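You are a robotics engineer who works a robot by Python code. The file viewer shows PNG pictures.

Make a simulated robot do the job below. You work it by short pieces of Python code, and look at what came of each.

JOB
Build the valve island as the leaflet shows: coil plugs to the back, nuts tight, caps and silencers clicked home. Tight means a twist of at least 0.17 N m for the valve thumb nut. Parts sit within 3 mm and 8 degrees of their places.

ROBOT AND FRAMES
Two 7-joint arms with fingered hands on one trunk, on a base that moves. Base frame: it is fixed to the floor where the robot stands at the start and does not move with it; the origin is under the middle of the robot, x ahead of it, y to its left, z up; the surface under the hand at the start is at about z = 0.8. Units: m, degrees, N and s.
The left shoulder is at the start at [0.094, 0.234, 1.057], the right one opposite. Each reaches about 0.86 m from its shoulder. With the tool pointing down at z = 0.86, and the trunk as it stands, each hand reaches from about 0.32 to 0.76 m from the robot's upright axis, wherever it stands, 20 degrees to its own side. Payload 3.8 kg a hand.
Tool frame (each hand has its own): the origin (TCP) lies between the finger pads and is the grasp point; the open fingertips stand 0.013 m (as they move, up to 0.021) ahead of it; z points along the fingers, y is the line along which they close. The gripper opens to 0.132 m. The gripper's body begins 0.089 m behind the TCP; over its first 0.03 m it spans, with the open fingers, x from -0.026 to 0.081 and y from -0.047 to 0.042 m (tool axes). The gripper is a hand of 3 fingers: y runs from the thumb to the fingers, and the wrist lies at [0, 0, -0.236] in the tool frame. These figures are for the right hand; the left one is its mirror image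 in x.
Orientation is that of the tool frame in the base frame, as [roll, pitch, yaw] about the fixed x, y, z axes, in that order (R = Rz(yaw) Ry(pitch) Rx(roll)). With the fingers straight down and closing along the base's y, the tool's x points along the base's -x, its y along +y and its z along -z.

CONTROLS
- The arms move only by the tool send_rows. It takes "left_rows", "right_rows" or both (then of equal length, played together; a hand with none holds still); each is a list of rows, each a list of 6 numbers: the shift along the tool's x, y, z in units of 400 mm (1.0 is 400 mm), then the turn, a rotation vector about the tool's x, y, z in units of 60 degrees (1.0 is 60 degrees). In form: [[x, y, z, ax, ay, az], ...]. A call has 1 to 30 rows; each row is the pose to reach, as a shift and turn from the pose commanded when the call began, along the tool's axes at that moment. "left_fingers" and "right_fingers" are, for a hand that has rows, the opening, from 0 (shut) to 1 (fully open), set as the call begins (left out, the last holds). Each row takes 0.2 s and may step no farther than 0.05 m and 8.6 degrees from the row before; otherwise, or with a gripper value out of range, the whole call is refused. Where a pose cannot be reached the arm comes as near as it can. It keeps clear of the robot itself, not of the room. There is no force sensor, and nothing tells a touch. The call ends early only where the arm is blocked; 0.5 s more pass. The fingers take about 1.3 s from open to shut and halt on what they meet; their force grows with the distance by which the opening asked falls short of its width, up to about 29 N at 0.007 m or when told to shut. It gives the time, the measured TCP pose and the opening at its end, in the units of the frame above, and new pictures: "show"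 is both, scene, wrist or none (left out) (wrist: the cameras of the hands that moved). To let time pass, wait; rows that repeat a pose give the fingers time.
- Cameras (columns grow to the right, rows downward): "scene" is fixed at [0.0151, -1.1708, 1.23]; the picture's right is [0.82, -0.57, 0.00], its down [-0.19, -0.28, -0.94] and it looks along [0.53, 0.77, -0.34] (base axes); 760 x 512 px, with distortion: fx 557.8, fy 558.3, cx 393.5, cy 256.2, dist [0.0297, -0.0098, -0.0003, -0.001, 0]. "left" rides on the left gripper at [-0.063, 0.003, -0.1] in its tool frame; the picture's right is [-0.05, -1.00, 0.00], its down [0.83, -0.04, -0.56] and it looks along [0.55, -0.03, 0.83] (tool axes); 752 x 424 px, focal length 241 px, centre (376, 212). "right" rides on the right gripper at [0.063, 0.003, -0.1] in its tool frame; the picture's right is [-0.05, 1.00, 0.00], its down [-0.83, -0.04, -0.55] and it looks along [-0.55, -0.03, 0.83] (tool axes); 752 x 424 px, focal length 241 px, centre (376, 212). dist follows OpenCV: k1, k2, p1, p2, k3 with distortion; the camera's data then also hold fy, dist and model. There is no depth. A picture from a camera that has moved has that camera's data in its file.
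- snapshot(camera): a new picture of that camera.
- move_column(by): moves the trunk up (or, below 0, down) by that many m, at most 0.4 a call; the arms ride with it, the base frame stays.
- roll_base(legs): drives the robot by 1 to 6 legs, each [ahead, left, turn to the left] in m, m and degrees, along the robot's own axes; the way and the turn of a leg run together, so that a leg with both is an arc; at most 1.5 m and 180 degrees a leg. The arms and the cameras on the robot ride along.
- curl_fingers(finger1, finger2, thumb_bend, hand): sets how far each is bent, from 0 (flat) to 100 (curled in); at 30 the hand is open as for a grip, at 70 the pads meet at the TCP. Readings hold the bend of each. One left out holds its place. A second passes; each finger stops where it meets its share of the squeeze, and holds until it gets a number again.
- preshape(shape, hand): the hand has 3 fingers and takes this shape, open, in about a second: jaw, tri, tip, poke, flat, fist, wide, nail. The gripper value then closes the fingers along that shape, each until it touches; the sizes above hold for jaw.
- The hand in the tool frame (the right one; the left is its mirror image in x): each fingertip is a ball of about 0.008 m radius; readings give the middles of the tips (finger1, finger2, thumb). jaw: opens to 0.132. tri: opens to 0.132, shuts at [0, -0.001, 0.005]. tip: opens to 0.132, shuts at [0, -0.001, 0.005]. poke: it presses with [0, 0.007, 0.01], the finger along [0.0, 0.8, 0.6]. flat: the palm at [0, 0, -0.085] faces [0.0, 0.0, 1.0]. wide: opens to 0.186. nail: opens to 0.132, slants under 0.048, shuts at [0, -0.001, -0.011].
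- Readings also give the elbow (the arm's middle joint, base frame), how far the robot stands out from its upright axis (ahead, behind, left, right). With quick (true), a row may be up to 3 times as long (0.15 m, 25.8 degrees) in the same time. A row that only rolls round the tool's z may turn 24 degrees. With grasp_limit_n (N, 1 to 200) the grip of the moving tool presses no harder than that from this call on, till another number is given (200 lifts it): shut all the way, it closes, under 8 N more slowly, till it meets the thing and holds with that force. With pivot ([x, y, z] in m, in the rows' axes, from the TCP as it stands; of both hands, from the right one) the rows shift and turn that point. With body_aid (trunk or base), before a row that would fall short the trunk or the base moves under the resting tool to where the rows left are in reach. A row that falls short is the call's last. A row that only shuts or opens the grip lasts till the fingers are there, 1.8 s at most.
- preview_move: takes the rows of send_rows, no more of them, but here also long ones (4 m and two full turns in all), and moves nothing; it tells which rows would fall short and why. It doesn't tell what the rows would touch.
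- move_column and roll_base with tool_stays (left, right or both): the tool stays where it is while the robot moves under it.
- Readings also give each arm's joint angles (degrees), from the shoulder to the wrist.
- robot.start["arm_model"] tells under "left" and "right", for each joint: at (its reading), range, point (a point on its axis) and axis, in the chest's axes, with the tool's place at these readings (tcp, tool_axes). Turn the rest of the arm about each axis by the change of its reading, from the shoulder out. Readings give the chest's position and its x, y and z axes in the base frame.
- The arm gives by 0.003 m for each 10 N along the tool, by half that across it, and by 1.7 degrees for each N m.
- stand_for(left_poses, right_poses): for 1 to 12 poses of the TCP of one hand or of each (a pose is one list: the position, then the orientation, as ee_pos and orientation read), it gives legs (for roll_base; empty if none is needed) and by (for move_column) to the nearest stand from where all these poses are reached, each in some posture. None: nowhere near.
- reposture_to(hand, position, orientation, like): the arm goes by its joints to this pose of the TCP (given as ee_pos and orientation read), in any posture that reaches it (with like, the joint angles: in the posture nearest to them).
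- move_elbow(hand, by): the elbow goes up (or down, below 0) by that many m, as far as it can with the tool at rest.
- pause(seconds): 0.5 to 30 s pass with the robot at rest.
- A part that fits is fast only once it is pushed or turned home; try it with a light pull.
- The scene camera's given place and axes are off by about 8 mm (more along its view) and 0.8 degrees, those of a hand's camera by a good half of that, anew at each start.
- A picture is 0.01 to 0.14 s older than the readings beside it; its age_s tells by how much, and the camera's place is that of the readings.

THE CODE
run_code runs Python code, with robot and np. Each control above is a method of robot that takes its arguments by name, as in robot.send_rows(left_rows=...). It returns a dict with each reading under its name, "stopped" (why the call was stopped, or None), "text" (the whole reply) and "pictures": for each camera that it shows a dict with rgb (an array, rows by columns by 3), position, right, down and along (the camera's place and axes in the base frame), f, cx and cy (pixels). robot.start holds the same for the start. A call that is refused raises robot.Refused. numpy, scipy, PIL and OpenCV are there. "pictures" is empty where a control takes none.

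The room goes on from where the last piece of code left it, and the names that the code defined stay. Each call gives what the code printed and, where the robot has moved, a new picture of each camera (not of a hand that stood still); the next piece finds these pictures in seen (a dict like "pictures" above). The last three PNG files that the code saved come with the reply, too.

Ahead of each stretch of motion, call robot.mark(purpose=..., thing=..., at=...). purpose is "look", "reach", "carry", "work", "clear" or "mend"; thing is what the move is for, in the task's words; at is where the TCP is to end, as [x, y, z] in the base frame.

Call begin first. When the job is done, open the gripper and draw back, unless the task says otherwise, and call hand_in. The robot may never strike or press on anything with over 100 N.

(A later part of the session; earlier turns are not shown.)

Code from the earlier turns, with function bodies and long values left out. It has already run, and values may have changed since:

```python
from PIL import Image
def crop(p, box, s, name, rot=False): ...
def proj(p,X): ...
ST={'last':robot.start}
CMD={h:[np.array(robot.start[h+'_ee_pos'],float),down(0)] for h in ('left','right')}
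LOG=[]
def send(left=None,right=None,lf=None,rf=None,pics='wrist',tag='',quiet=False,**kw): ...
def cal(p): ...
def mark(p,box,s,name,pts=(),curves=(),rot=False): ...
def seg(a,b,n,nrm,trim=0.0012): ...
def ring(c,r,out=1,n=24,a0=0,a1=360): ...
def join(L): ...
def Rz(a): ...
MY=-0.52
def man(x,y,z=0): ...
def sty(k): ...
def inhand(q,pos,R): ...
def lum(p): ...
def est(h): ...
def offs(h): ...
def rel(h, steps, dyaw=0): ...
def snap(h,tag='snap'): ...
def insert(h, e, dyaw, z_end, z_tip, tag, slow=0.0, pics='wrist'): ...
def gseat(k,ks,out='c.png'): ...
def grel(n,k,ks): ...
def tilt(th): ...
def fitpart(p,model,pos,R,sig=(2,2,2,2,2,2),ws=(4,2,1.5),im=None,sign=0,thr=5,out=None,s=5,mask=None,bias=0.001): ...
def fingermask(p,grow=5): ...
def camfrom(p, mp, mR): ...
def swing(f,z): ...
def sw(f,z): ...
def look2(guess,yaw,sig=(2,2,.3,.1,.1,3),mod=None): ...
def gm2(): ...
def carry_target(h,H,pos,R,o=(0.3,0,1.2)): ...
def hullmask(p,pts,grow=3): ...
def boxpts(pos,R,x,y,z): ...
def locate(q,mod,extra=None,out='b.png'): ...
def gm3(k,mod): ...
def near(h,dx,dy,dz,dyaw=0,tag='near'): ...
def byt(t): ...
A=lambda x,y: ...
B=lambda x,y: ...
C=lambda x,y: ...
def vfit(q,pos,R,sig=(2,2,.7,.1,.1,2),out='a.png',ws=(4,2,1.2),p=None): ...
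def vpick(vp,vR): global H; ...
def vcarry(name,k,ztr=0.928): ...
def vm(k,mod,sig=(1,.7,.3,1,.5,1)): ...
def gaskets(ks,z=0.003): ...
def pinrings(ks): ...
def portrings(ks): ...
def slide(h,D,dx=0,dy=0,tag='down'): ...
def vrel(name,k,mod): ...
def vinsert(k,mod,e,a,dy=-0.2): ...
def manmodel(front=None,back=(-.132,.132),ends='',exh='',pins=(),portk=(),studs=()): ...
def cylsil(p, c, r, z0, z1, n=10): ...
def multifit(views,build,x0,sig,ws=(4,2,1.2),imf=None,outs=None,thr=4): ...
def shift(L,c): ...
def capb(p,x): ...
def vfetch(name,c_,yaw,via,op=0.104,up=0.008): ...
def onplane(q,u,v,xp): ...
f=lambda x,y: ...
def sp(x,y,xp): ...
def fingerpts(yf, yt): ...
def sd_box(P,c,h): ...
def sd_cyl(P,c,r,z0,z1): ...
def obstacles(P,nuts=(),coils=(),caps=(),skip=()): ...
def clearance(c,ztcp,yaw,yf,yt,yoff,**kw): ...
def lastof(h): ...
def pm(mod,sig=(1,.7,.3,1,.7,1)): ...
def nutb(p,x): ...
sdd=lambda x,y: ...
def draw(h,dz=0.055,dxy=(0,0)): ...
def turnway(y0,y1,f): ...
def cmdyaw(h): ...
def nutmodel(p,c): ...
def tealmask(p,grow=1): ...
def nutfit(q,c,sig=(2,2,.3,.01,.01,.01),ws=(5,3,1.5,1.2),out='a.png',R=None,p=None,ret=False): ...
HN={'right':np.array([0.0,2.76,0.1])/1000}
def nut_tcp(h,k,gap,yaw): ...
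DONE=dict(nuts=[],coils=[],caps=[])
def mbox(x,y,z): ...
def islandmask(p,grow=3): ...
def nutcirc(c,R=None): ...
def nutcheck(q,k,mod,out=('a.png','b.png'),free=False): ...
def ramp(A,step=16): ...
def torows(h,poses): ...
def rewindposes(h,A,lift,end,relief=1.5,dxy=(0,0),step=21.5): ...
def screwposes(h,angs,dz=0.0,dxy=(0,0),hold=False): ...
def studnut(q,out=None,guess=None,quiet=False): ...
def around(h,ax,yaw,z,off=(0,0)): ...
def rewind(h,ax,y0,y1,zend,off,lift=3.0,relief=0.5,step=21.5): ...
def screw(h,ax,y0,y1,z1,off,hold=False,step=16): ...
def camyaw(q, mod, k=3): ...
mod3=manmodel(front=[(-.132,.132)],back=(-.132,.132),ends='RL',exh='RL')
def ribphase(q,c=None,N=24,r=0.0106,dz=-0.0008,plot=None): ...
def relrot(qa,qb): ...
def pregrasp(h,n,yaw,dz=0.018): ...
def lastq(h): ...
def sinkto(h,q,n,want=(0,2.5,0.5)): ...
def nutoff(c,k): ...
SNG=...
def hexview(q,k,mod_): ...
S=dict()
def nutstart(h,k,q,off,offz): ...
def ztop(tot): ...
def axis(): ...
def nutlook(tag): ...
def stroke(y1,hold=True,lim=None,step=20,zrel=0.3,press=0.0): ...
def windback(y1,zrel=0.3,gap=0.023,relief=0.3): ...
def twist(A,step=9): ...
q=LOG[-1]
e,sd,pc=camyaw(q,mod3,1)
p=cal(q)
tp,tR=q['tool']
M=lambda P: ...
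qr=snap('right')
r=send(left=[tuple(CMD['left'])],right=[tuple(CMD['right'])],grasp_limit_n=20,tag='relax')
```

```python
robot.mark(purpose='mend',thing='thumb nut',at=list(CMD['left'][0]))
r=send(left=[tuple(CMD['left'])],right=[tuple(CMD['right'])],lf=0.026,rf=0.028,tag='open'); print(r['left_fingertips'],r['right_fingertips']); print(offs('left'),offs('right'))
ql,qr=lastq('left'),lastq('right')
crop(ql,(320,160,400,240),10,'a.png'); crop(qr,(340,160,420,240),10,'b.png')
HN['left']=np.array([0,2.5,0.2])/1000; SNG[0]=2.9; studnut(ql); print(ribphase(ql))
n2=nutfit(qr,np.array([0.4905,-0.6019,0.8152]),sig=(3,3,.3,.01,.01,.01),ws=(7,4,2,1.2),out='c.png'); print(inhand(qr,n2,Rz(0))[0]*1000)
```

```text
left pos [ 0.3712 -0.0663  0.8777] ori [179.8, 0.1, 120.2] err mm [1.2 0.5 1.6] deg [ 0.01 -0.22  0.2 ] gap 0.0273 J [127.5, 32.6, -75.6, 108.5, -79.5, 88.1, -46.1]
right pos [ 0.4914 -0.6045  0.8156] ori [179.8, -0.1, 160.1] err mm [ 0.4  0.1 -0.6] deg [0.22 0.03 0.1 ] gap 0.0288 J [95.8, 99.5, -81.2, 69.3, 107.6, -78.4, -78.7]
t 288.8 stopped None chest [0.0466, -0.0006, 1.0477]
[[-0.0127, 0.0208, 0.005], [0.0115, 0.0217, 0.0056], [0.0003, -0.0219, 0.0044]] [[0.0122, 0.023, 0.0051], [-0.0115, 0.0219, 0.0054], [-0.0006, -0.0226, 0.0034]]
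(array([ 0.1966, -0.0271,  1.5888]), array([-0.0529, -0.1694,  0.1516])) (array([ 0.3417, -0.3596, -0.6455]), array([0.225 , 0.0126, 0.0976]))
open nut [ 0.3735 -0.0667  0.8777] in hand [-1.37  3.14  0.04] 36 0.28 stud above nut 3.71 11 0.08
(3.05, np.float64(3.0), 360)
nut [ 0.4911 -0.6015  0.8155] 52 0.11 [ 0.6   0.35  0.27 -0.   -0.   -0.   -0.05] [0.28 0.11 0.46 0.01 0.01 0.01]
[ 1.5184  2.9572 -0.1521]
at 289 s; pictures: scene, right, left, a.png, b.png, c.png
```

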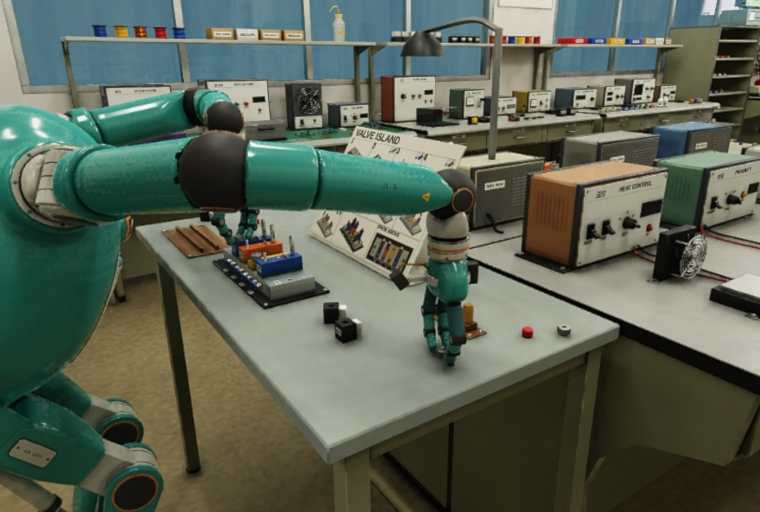

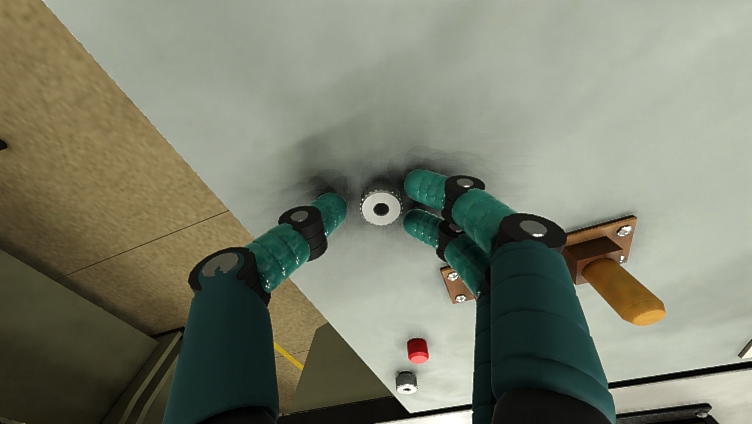

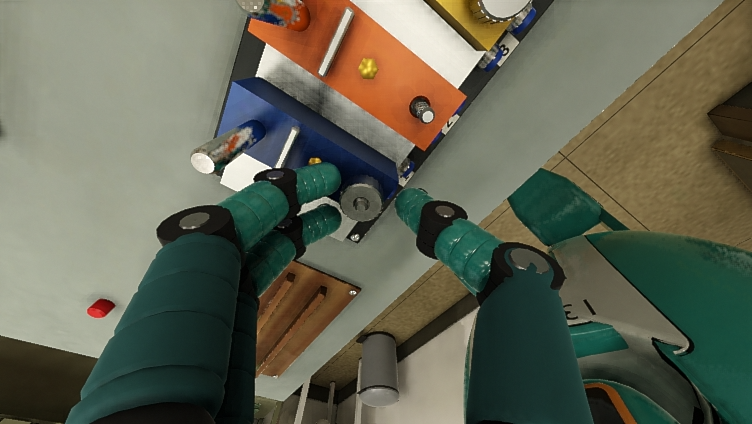

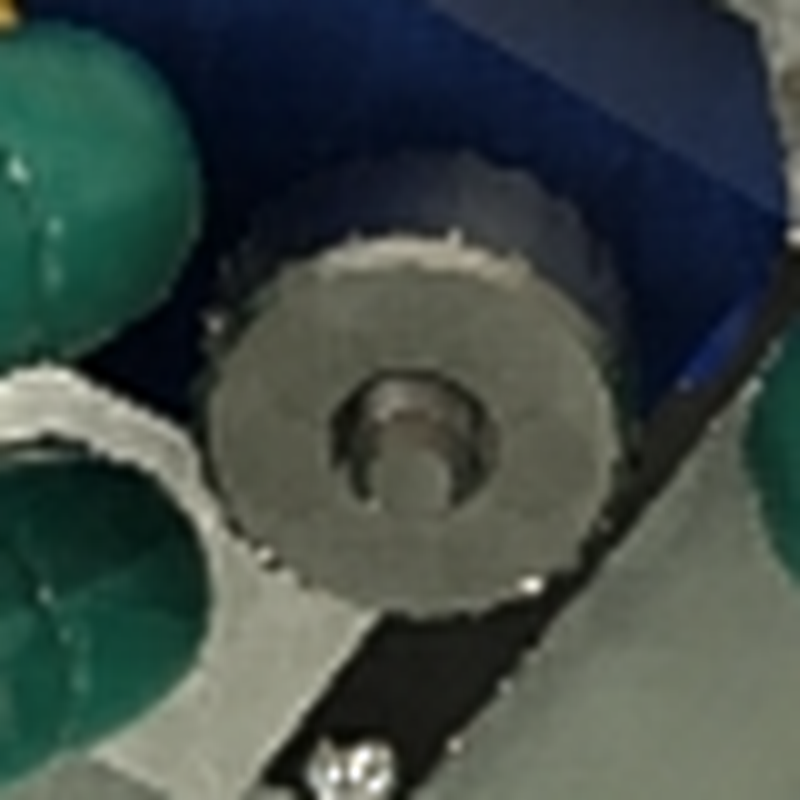

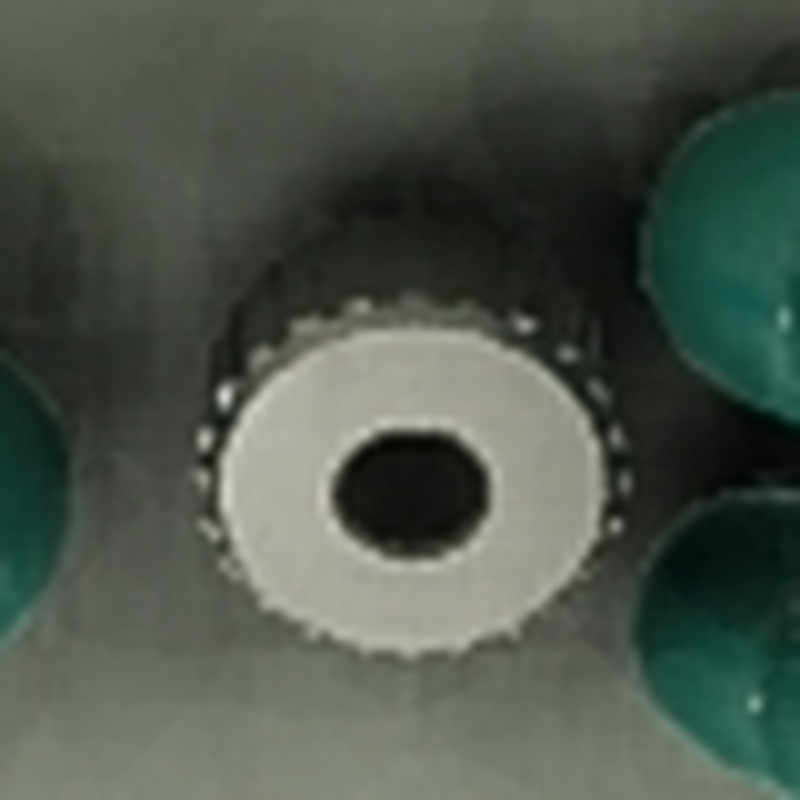

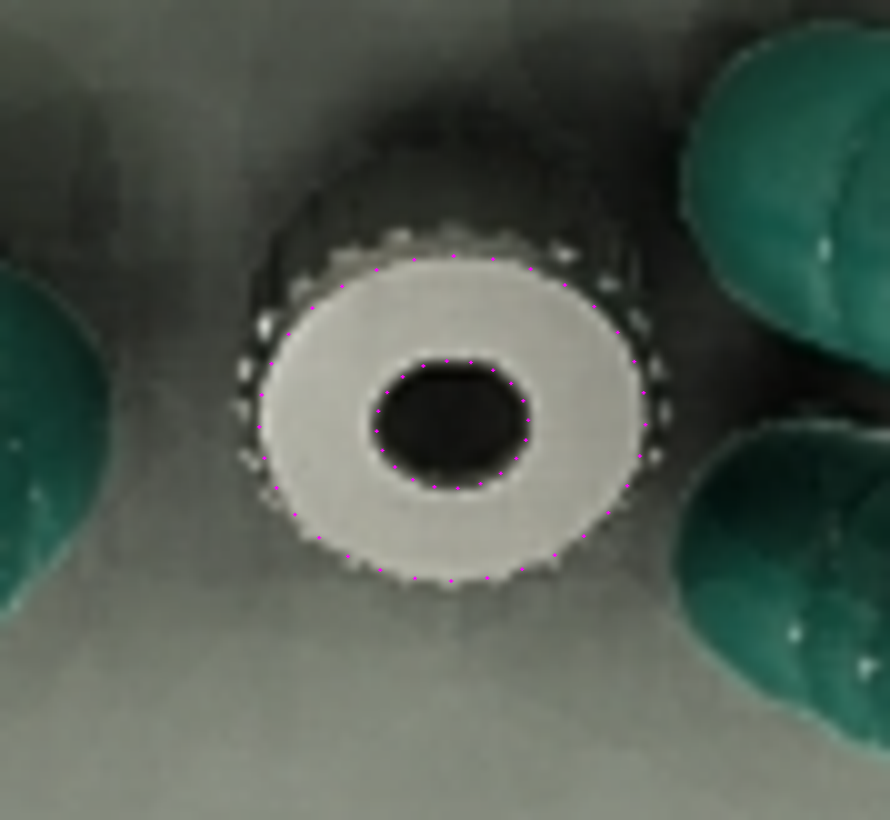

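```python
S['off']=np.array([0.4,0.1]); S['offz']=1.8
windback(128); q0=LOG[-1]; print(ribphase(q0)); crop(q0,(320,160,400,240),10,'a.png')
ps=[tuple(CMD['left'])]+[around('left',axis(),128-a,CMD['left'][0][2],S['off']) for a in (3,8,11)]
robot.mark(purpose='work',thing='thumb nut',at=list(ps[-1][0]))
r=send(left=ps,lf=0.0,grasp_limit_n=29,tag='twist',quiet=True); S['yaw']=117; S['tot']+=11
n=len(S['cs']); nutlook('t'); del S['cs'][n:]; print(ribphase(LOG[-1])); crop(LOG[-1],(320,160,400,240),10,'b.png')
```

```text
rewind nut [ 0.3725 -0.0651  0.8777] in hand [-0.07  2.31 -0.17] 49 0.19 stud above nut 2.96 14 0.17
   tot 1545 offs [0.6 0.7 1.3] [0.08 0.01 0.08] tips [ 19.5  18.7 -19.6] J7 137.1 t 295.9
(7.96, np.float64(29.6), 349)
twist nut [ 0.3735 -0.0658  0.8762] in hand [0.4  3.21 0.02] 31 0.24 stud above nut 3.08 14 0.11
   tot 1556 offs [1.9 1.4 0.2] [0.2  0.04 0.39] tips [ 10.6  10.3 -10.5] J7 126.5 t 297.9
(6.68, np.float64(21.0), 122)
at 298 s; pictures: scene, left, a.png, b.png
```

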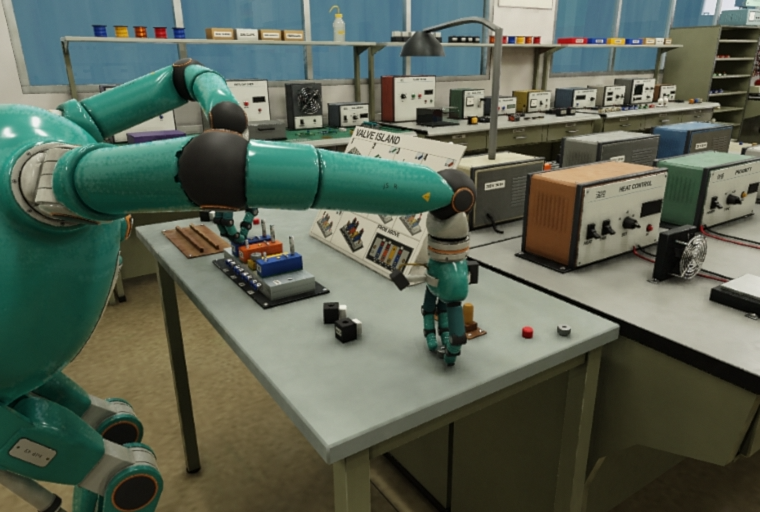

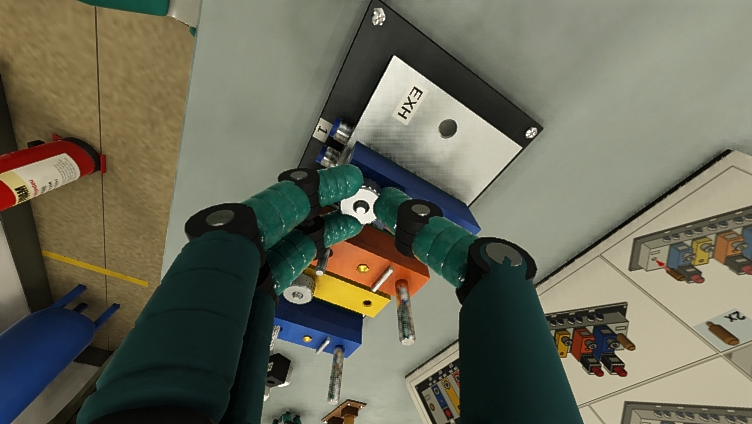

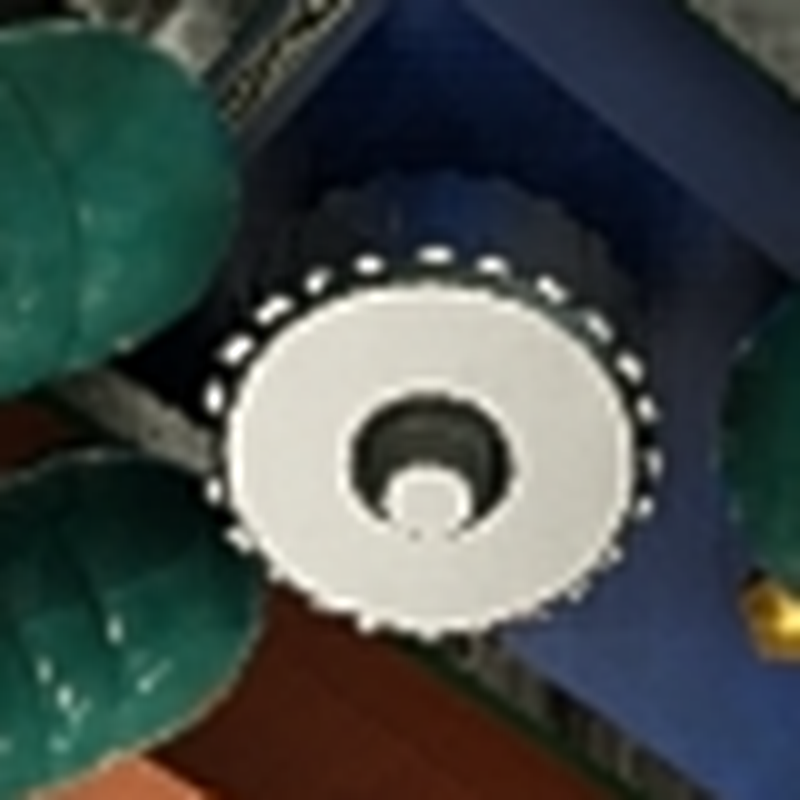

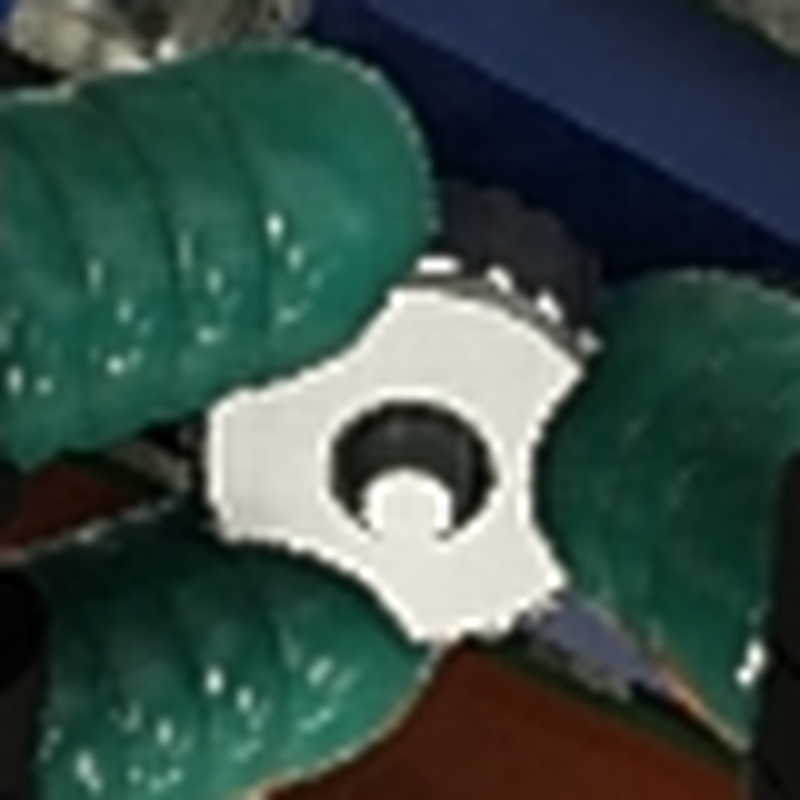

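```python
qa=LOG[-1]
ps=[around('left',axis(),117-a,CMD['left'][0][2]+0.0003,S['off']) for a in (6,14,19)]
robot.mark(purpose='work',thing='thumb nut',at=list(ps[-1][0]))
r=send(left=ps,tag='twist',quiet=True); S['yaw']=98; S['tot']+=19
n=len(S['cs']); nutlook('t'); del S['cs'][n:]; qb=LOG[-1]; print(ribphase(qb)); crop(qb,(320,160,400,240),10,'a.png'); print(r['left_joint angles'])
```

```text
twist nut [ 0.373  -0.0656  0.8767] in hand [-0.34  3.04  0.01] 32 0.35 stud above nut 3.18 16 0.12
   tot 1575 offs [2.1 0.5 0.1] [0.28 0.02 0.29] tips [ 11.2   9.4 -11.6] J7 108.2 t 298.8
(7.98, np.float64(18.3), 105)
[137.0, 34.0, -87.2, 107.3, -72.6, 77.8, 108.2]
at 299 s; pictures: scene, left, a.png
```

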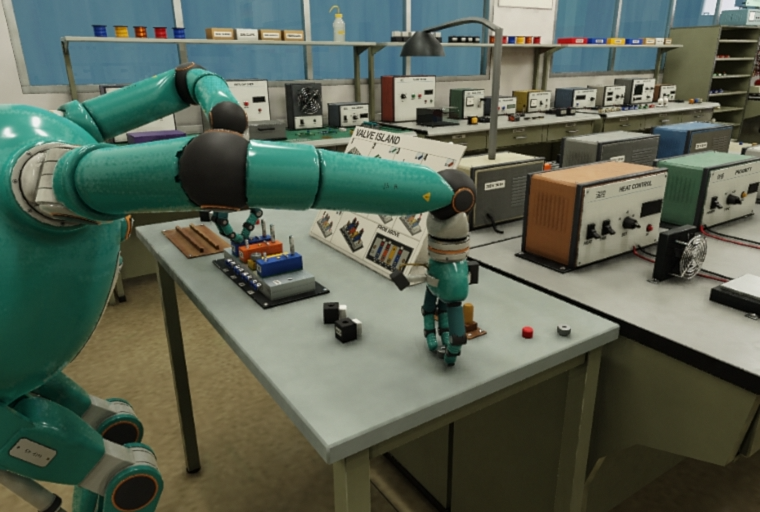

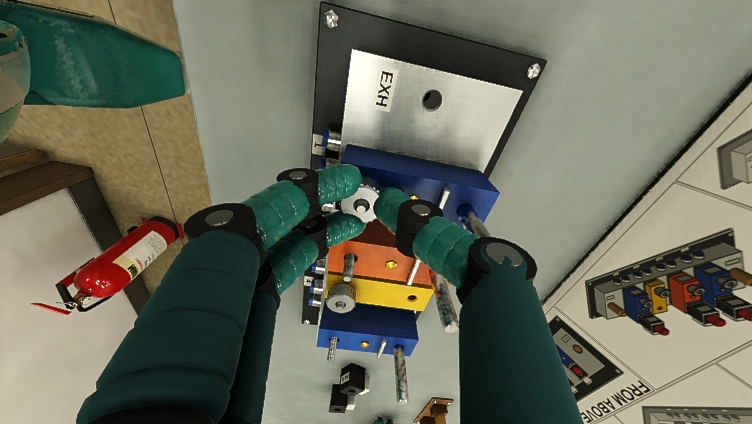

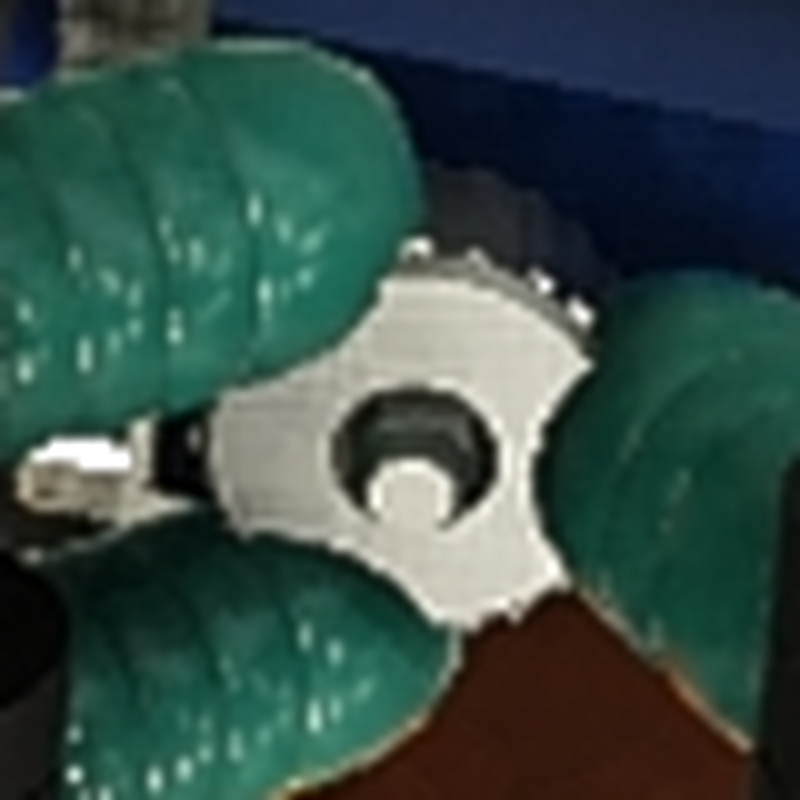

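```python
robot.mark(purpose='work',thing='thumb nut',at=list(CMD['left'][0]+[0,0,0.008]))
z0=est('left')[0].copy()
r=send(left=rel('left',[(0,0,z) for z in (2,5,7.3,8)]),tag='pull'); print(offs('left'),(est('left')[0]-z0)*1000); print(r['left_fingertips'])
q=LOG[-1]; print(relrot(qb,q)); crop(q,(320,160,400,240),10,'a.png')
```

```text
left pos [ 0.3776 -0.0654  0.8769] ori [-179.9, 0.3, -81.8] err mm [ 3.2  0.1 -7.7] deg [ 0.31 -0.06  0.2 ] gap 0.0069 J [137.1, 34.1, -87.0, 107.3, -72.4, 78.0, 108.0]
t 299.6 stopped None chest [0.0479, -0.0009, 1.0492]
(array([ 2.849 , -0.3676, -7.0784]), array([0.3486, 0.0158, 0.2065])) [ 0.7154 -0.8444  0.7731]
[[-0.0123, 0.0123, 0.0046], [0.0121, 0.0088, 0.0048], [-0.0001, -0.0093, 0.0032]]
(array([ 0.01, -0.03, -0.32,  0.05,  0.01,  1.28]), 298, 0.14)
at 300 s; pictures: scene, a.png
```

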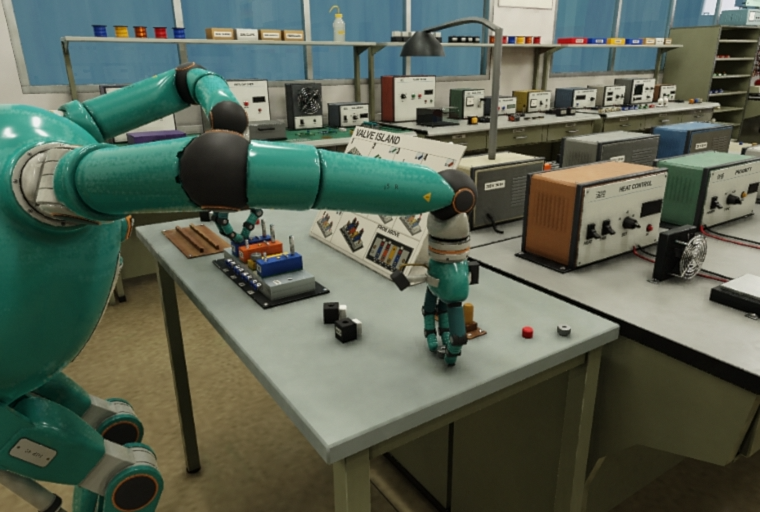

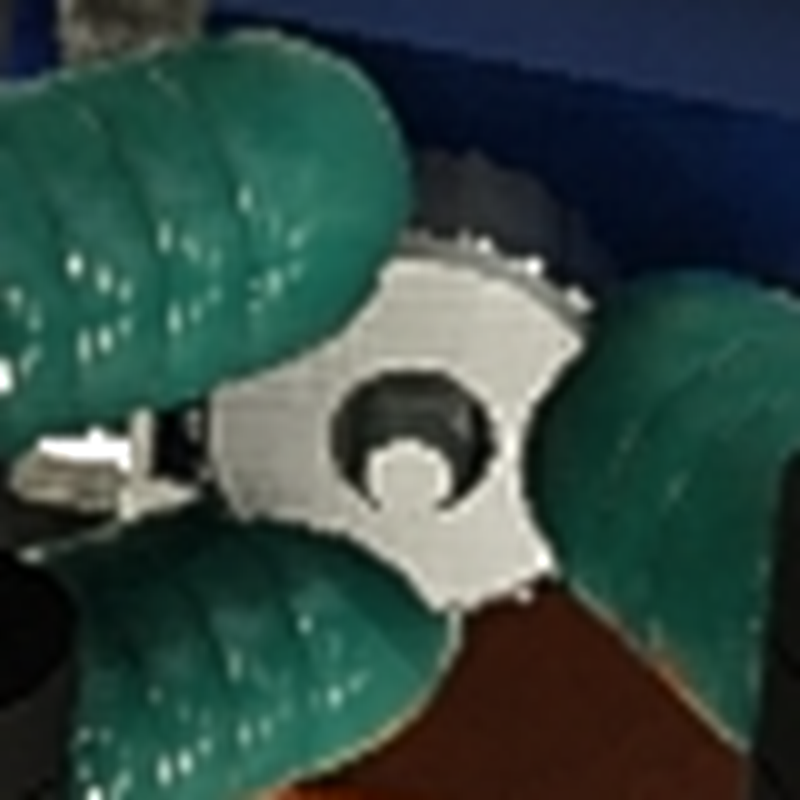

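```python
DONE['nuts'].append(1)
def bestviews(P,n=6,minsep=0.03,size=0.03):
    L=[]
    for i,q in enumerate(LOG):
        if q['cam'] not in('left','right'): continue
        p=cal(q); d=(P-p['position'])@p['along']
        if d<0.04: continue
        u=proj(p,P); s=p['f']/d*size
        if not(s*.6<u[0]<752-s*.6 and s*.6<u[1]<424-s*.6): continue
        if tealmask(p,4)[int(u[1]),int(u[0])]: continue
        L.append((np.linalg.norm(P-p['position']),i))
    L.sort(); out=[]
    for d,i in L:
        if all(np.linalg.norm(LOG[i]['position']-LOG[j]['position'])>minsep for j in out): out.append(i)
        if len(out)==n: break
    return out
def gallery(P,idx,name,size=0.045,curvef=None,px=400):
    ims=[]
    for i in idx:
        p=cal(LOG[i]); u=proj(p,P); s=max(int(p['f']/((P-p['position'])@p['along'])*size),12)
        box=(int(u[0])-s,int(u[1])-s,int(u[0])+s,int(u[1])+s); mark(p,box,px/(2*s),'/tmp/t.jpg',curves=curvef(p) if curvef else ())
        ims.append(np.array(Image.open('/tmp/t.jpg').resize((px,px)))); print(i,LOG[i]['cam'],LOG[i]['tag'],np.round(p['position'],3))
    while len(ims)%3: ims.append(np.zeros_like(ims[0]))
    Image.fromarray(np.vstack([np.hstack(ims[j:j+3]) for j in range(0,len(ims),3)])).save(name)
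C0=np.array([0.432,0.362,0.816]); C1=np.array([0.410,-0.397,0.816]); C2=np.array([0.398,-0.468,0.816])
I0=bestviews(C0); I1=bestviews(C1); I2=bestviews(C2)
gallery(C0,I0,'a.png'); gallery(C1,I1,'b.png'); gallery(C2,I2,'c.png')
```

```text
57 left v_grip [0.624 0.314 0.922]
2 left start [0.582 0.246 1.134]
1 right start [ 0.264 -0.166  1.228]
4 right g1_above [ 0.3   -0.654  1.05 ]
14 left g1_rel [ 0.4   -0.149  0.943]
84 right screw [ 0.438 -0.148  0.966]
11 left g1_on [ 0.401 -0.15   0.98 ]
95 right screw [ 0.307 -0.155  0.964]
52 left v_over [ 0.399 -0.149  1.011]
18 left g2_down [ 0.4   -0.101  0.945]
77 right n_grip [ 0.458 -0.589  0.916]
14 left g1_rel [ 0.4   -0.149  0.943]
11 left g1_on [ 0.401 -0.15   0.98 ]
92 right screw [ 0.306 -0.153  0.965]
52 left v_over [ 0.399 -0.149  1.011]
18 left g2_down [ 0.4   -0.101  0.945]
at 300 s; pictures: a.png, b.png, c.png
```

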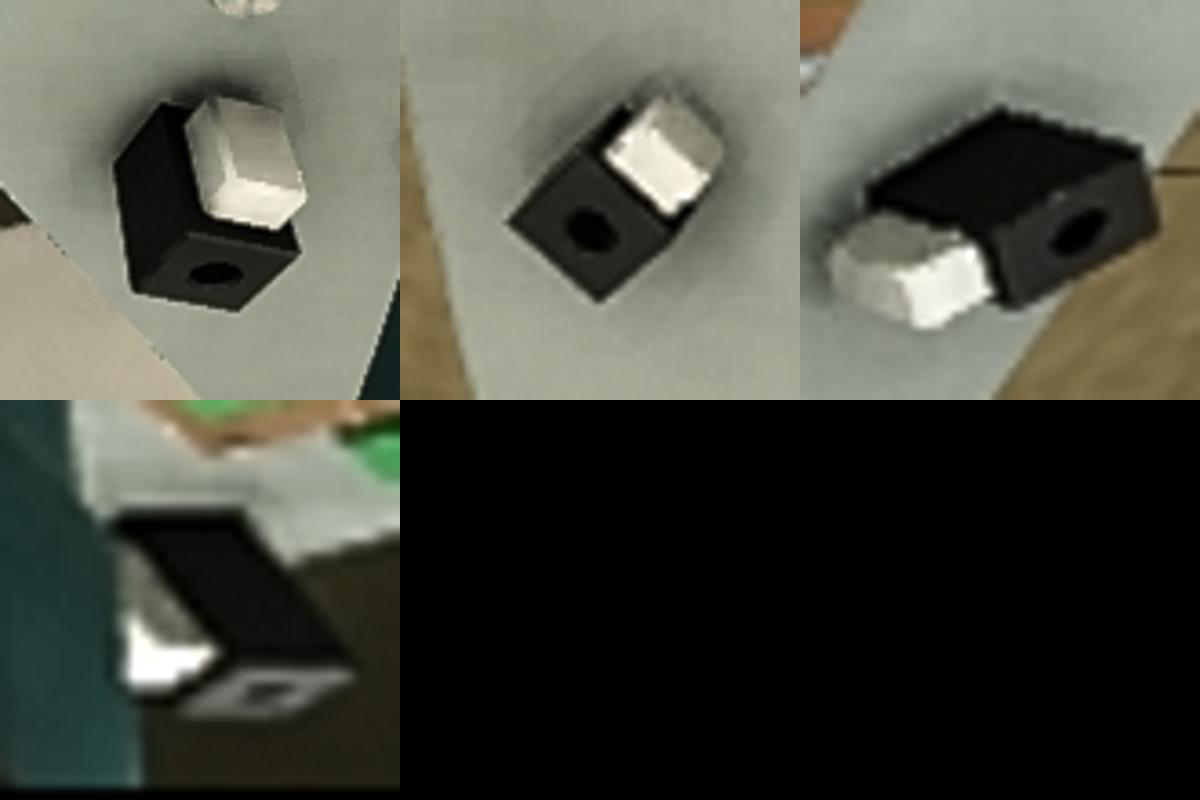

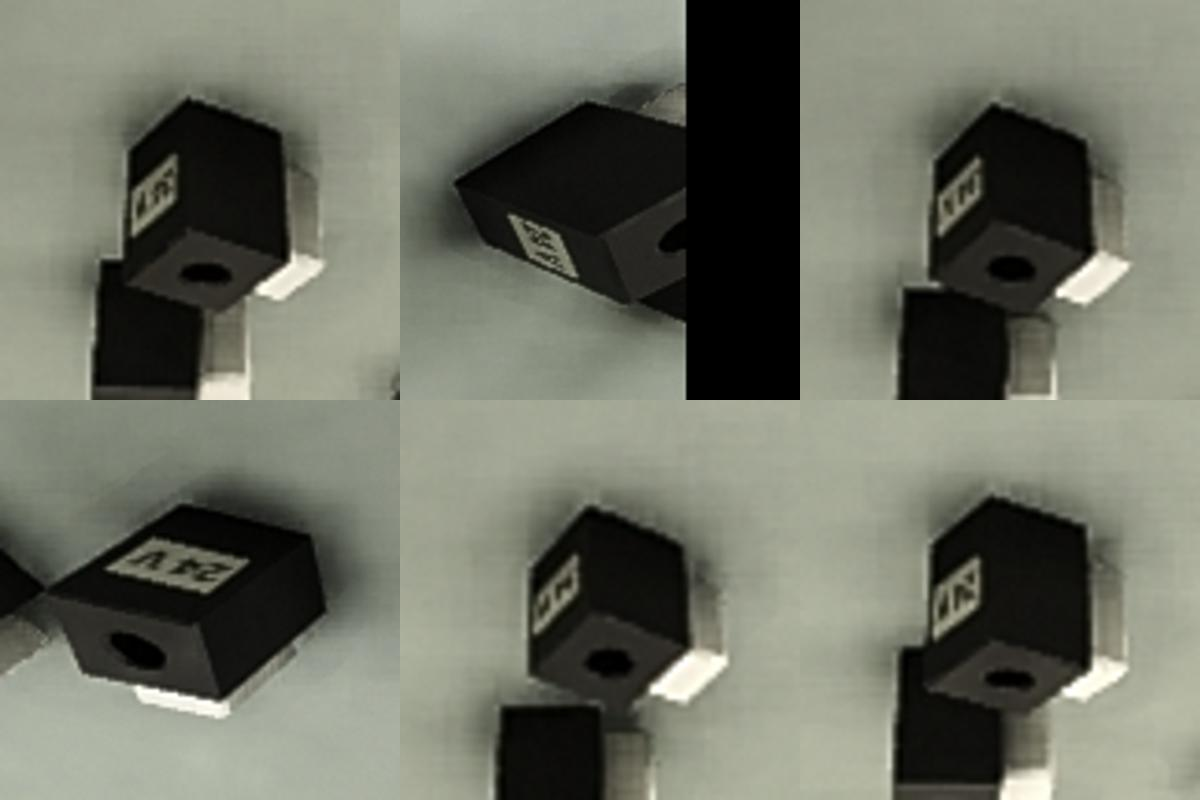

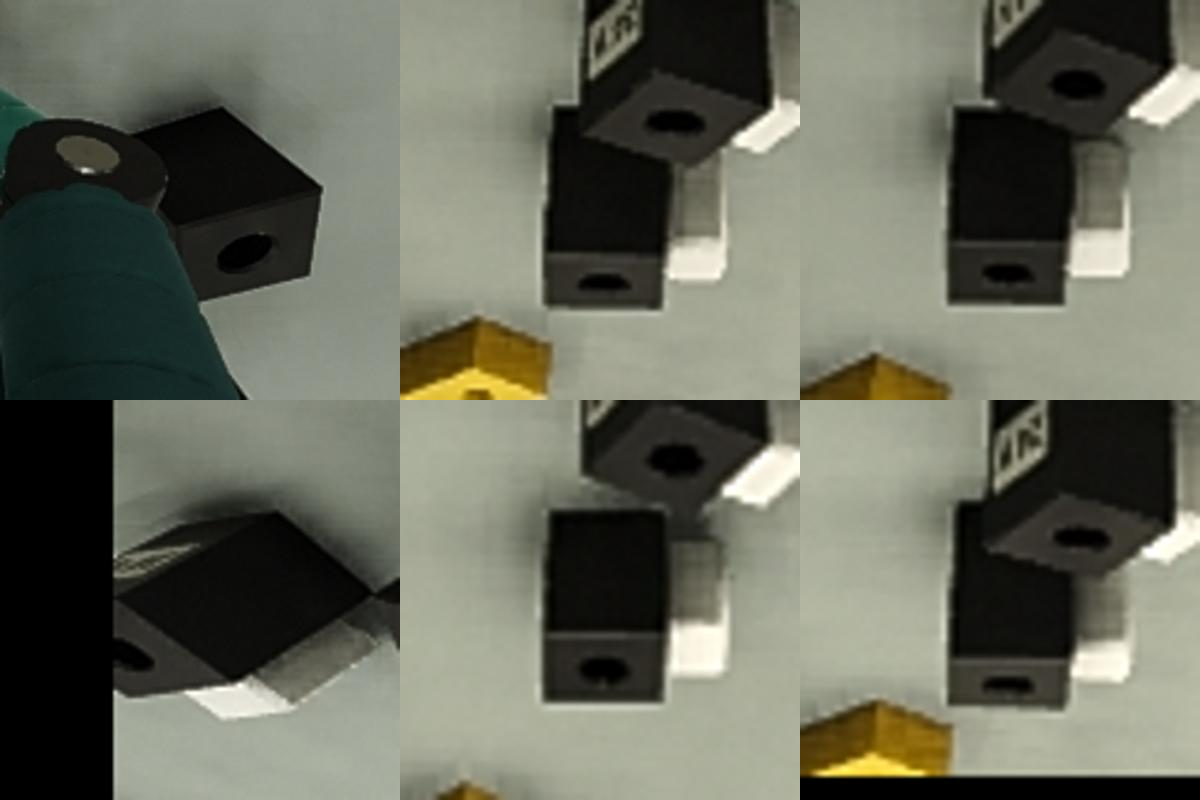

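```python
def boxedges(cam,a,b,z0,z1,n=8,skipplug=True,top_only=False):
    # cam: camera position in the part's frame. returns edge list in the part's frame
    L=[]; vis={'+x':cam[0]>a,'-x':cam[0]<-a,'+y':cam[1]>b,'-y':cam[1]<-b}; e=0.0015
    L.append(seg((a,-b+e,z1),(a,b-e,z1),n,(1,0,0))); L.append(seg((-a,-b+e,z1),(-a,b-e,z1),n,(-1,0,0)))
    L.append(seg((-a+e,b,z1),(a-e,b,z1),n,(0,1,0))); L.append(seg((-a+e,-b,z1),(a-e,-b,z1),n,(0,-1,0)))
    if top_only: return L
    if vis['-x']: L.append(seg((-a,-b+e,z0),(-a,b-e,z0),n,(0,0,-1)))
    if vis['+y']: L.append(seg((-a+e,b,z0),(a-e,b,z0),n,(0,0,-1)))
    if vis['-y']: L.append(seg((-a+e,-b,z0),(a-e,-b,z0),n,(0,0,-1)))
    for sx,kx in((1,'+x'),(-1,'-x')):
        for sy,ky in((1,'+y'),(-1,'-y')):
            if vis[kx]!=vis[ky]: L.append(seg((sx*a,sy*b,z0+e),(sx*a,sy*b,z1-e),n,(sx,sy,0)))
    return L
def xform(M,c,R): P,T,N=M; return c+R.apply(P),R.apply(T),R.apply(N)
class CoilB:
    def __init__(s,x0): s.x0=np.array(x0,float)
    def __call__(s,p,x):
        c0=np.r_[s.x0[:2],s.x0[2]]/1000; R0=Rz(s.x0[3]); cam=R0.inv().apply(p['position']-c0)
        c=np.array(x[:3])/1000; a,b,h,rh=np.array(x[4:8])/1000
        L=boxedges(cam*10 if False else cam,0.013,0.013,-0.03,0)   # fixes which edges are used
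        P,T,N=join(L); P=P*[a/0.013,b/0.013,h/0.03]
        P2,T2,N2=join(ring((0,0,0),rh,-1,16))
        return xform((np.r_[P,P2],np.r_[T,T2],np.r_[N,N2]),c,Rz(x[3]))
def coilfit(idx,x0,sig=(3,3,1,8,1,1,1,.5),ws=(4,2.5,1.5,1.2),out=None):
    vs=[cal(LOG[i]) if isinstance(i,(int,np.integer)) else i for i in idx]
    x,med,sd=multifit(vs,CoilB(x0),np.array(x0,float),sig,ws=ws,imf=lambda p:np.sqrt(lum(p).clip(0))*12,outs=out,thr=3); print(np.round(x,2),round(med,2),np.round(sd,2)); return x
def coilcurves(x):
    def f(p):
        c=np.array(x[:3])/1000; a,b,h=np.array(x[4:7])/1000; R=Rz(x[3])
        sq=np.array([[a,b,0],[a,-b,0],[-a,-b,0],[-a,b,0],[a,b,0]]); return [proj(p,c+R.apply(sq+[0,0,z])) for z in(0,-h)]+[proj(p,c+R.apply([[a,0,0],[a+.014,0,0]]))]
    return f
X0=[432,362,830,-35,13,13,29,5]; X1=[410,-397,830,-30,13,13,29,5]; X2=[398,-468,830,0,13,13,29,5]
gallery(C0,I0[:3],'a.png',curvef=coilcurves(X0)); gallery(C1,I1,'b.png',curvef=coilcurves(X1)); gallery(C2,I2,'c.png',curvef=coilcurves(X2))
```

```text
57 left v_grip [0.624 0.314 0.922]
2 left start [0.582 0.246 1.134]
1 right start [ 0.264 -0.166  1.228]
14 left g1_rel [ 0.4   -0.149  0.943]
84 right screw [ 0.438 -0.148  0.966]
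11 left g1_on [ 0.401 -0.15   0.98 ]
95 right screw [ 0.307 -0.155  0.964]
52 left v_over [ 0.399 -0.149  1.011]
18 left g2_down [ 0.4   -0.101  0.945]
77 right n_grip [ 0.458 -0.589  0.916]
14 left g1_rel [ 0.4   -0.149  0.943]
11 left g1_on [ 0.401 -0.15   0.98 ]
92 right screw [ 0.306 -0.153  0.965]
52 left v_over [ 0.399 -0.149  1.011]
18 left g2_down [ 0.4   -0.101  0.945]
at 300 s; pictures: a.png, b.png, c.png
```

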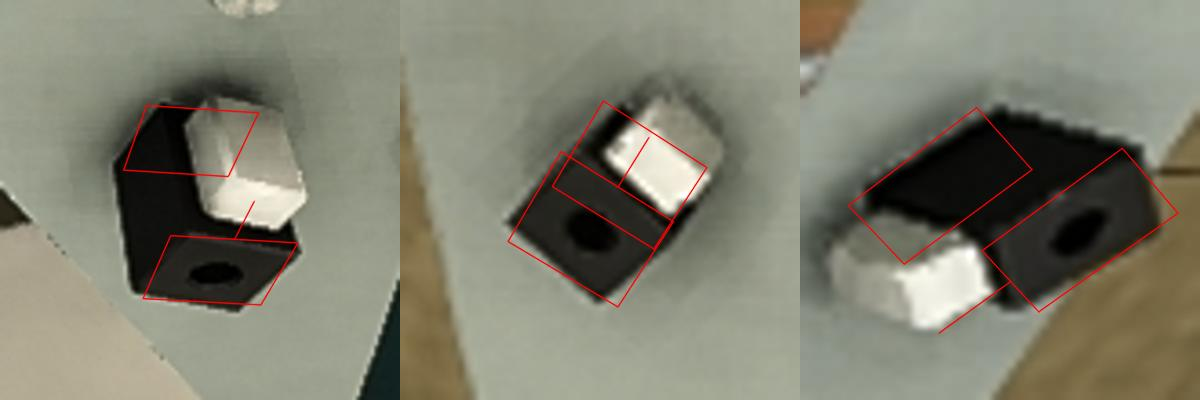

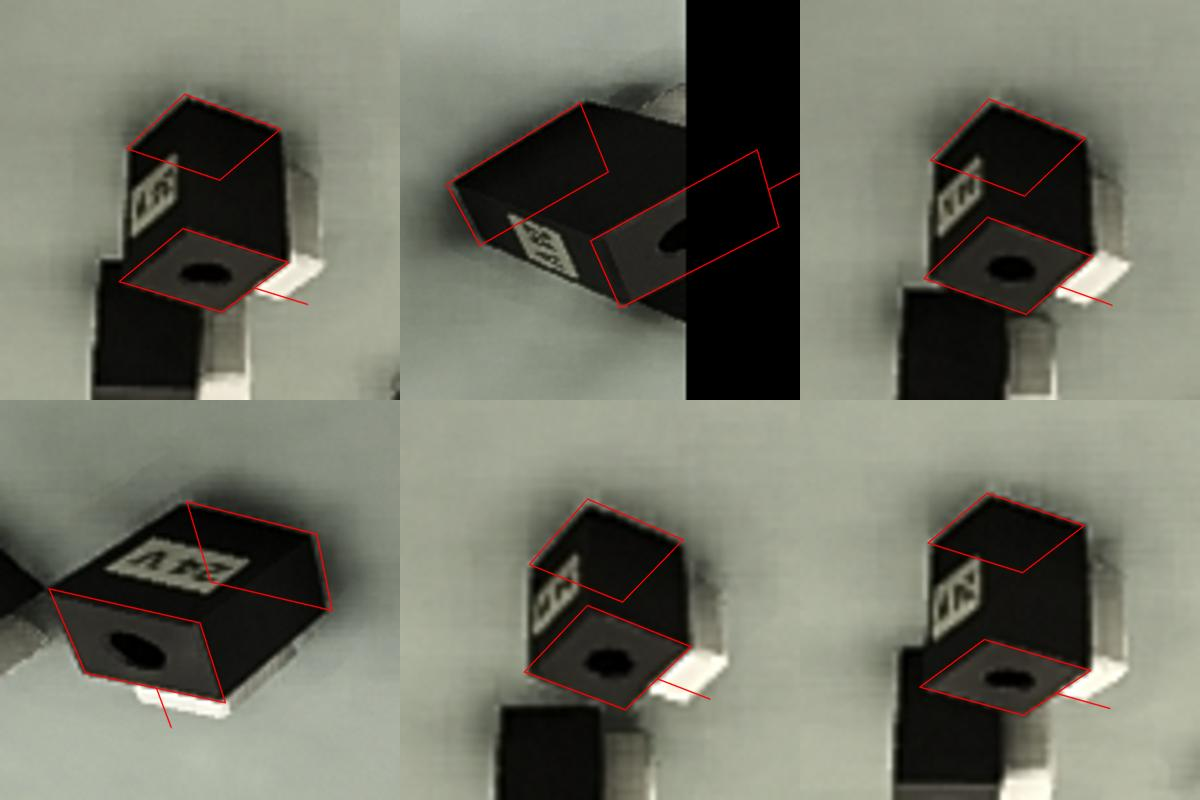

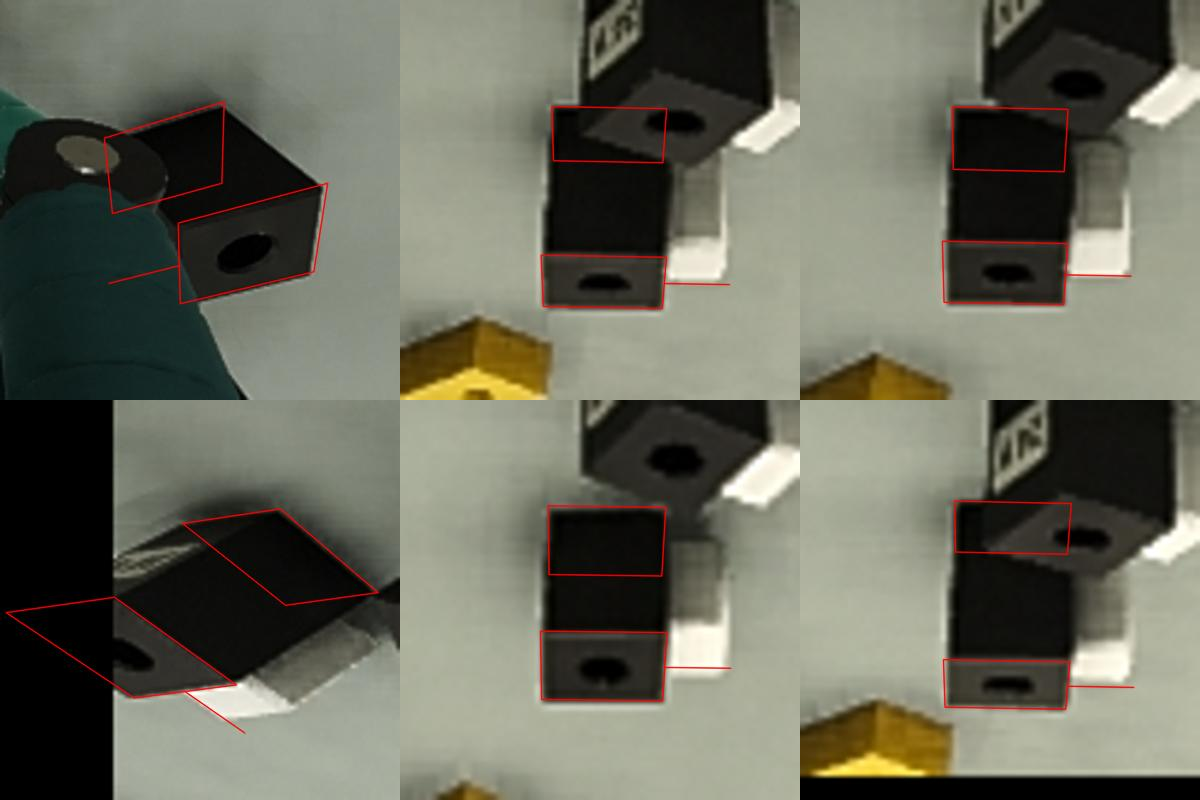

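```python
X0=coilfit(I0[:3],[432,362,830,-48,13,13,29,5],ws=(3,2,1.5,1.2),out='a.png')
X1=coilfit([14,11,95,52,18],[410.3,-397,830,-30,13,13,29,5],ws=(2.5,2,1.5,1.2),out='b.png')
X2=coilfit([77,52,92,11],[398.3,-468,830,1,13,13,29,5],ws=(2.5,2,1.5,1.2),out='c.png')
```

```text
[432.31 362.18 830.31 -47.93  12.95  12.71  28.8    4.58] 0.29 [0.13 0.11 0.1  0.7  0.14 0.12 0.29 0.12]
[ 410.68 -399.03  829.38  -30.58   12.61   13.23   28.76    4.61] 0.22 [0.06 0.23 0.13 0.47 0.07 0.07 0.11 0.09]
[ 398.51 -467.47  830.34    0.27   12.61   13.04   28.39    4.64] 0.21 [0.06 0.07 0.05 0.36 0.06 0.09 0.13 0.08]
at 300 s; pictures: b.png, t.png, c.png
```

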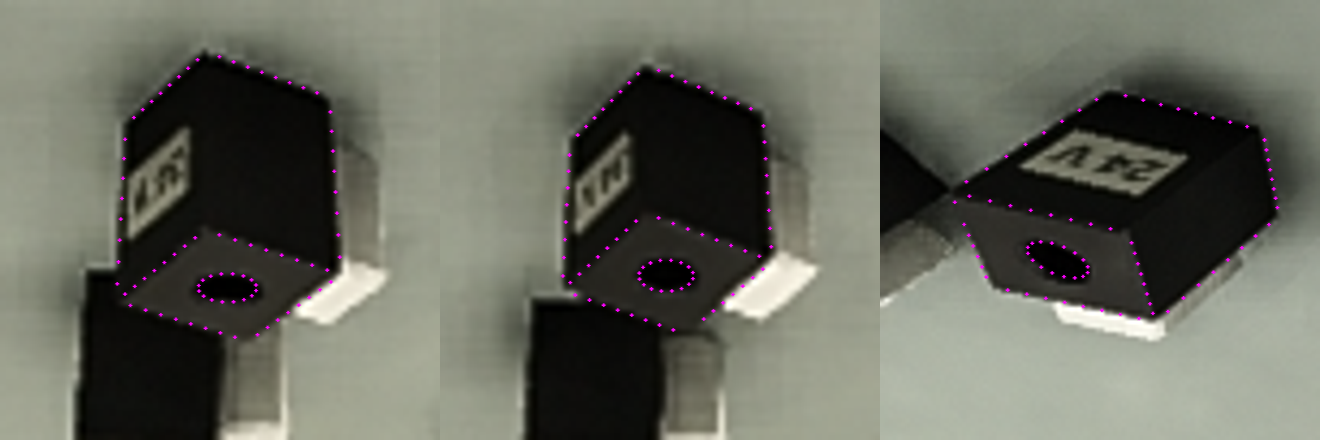

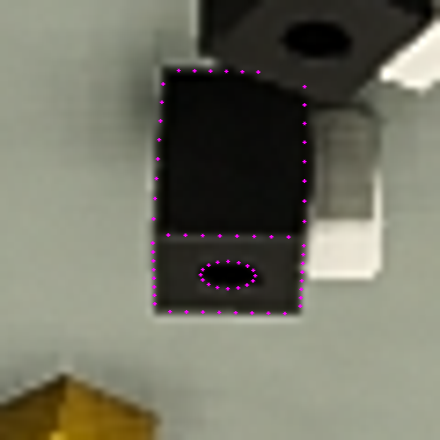

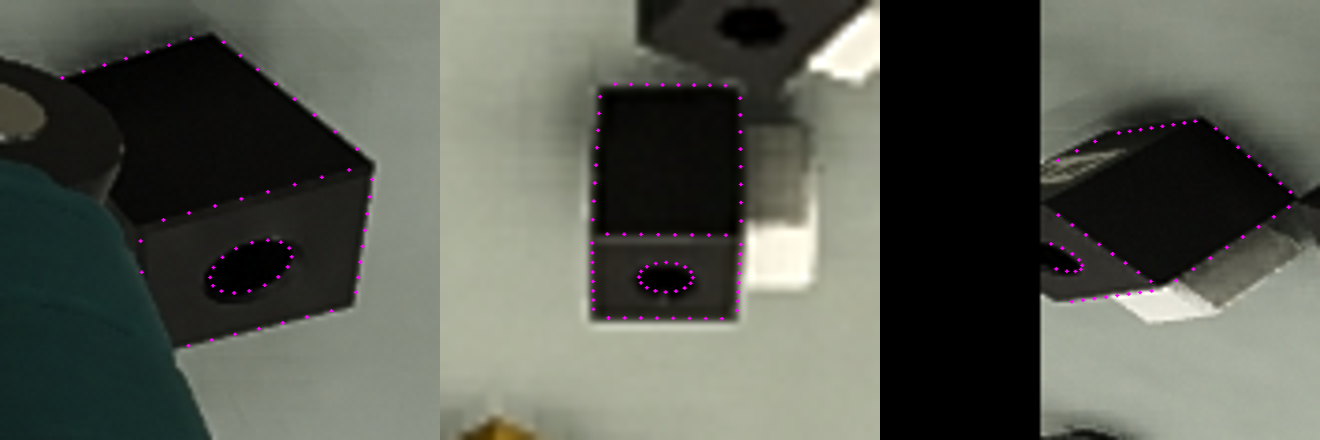

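```python
d=CMD['right'][1].apply([1.0,0.2,-0.3])
pl=[tuple(CMD['left'])]+rel('left',[(0,0,z) for z in (6,22,42,55)])
pr=rel('right',[tuple(d)])*5
robot.mark(purpose='clear',thing='thumb nut',at=list(pl[-1][0]))
r=send(left=pl,right=pr,lf=0.023,rf=0.0,grasp_limit_n=12,tag='n_grip'); print(r['left_fingertips'],r['right_fingertips']); print(offs('left'),offs('right'))
ql,qr=lastq('left'),lastq('right')
n2,Rn=nutfit(qr,n2,sig=(2,2,.5,3,3,.01),out='b.png',ret=True); print(inhand(qr,n2,Rz(0))[0]*1000)
crop(ql,(310,90,430,210),8,'a.png')
```

```text
left pos [ 0.3719 -0.0642  0.9402] ori [-180.0, 0.1, -82.1] err mm [-2.5  1.3  0.6] deg [ 0.1   0.01 -0.1 ] gap 0.0227 J [141.6, 36.2, -82.2, 105.0, -66.1, 83.6, 105.7]
right pos [ 0.4894 -0.6044  0.8149] ori [179.8, -0.2, 160.1] err mm [-0.7 -0.3 -1.6] deg [0.26 0.12 0.1 ] gap 0.0123 J [95.4, 99.5, -81.4, 69.6, 107.7, -78.0, -78.6]
t 301.2 stopped None chest [0.0478, -0.0002, 1.0494]
[[-0.0118, 0.0199, 0.0046], [0.0111, 0.0193, 0.0051], [0.0001, -0.02, 0.0042]] [[0.0121, 0.0141, 0.0053], [-0.0119, 0.0136, 0.005], [-0.0004, -0.0142, 0.0034]]
(array([-1.1342,  0.9028,  0.5882]), array([ 0.1261,  0.0059, -0.0514])) (array([ 0.2934, -0.4297, -1.827 ]), array([0.244 , 0.1045, 0.1038]))
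nut [ 0.4905 -0.602   0.8156] 46 0.09 [-0.64 -0.48  0.09 -1.    0.23 -0.   -0.12] [0.29 0.12 0.46 1.31 1.05 0.01]
[ 0.7966  2.7081 -0.6953]
at 301 s; pictures: scene, right, left, b.png, a.png
```

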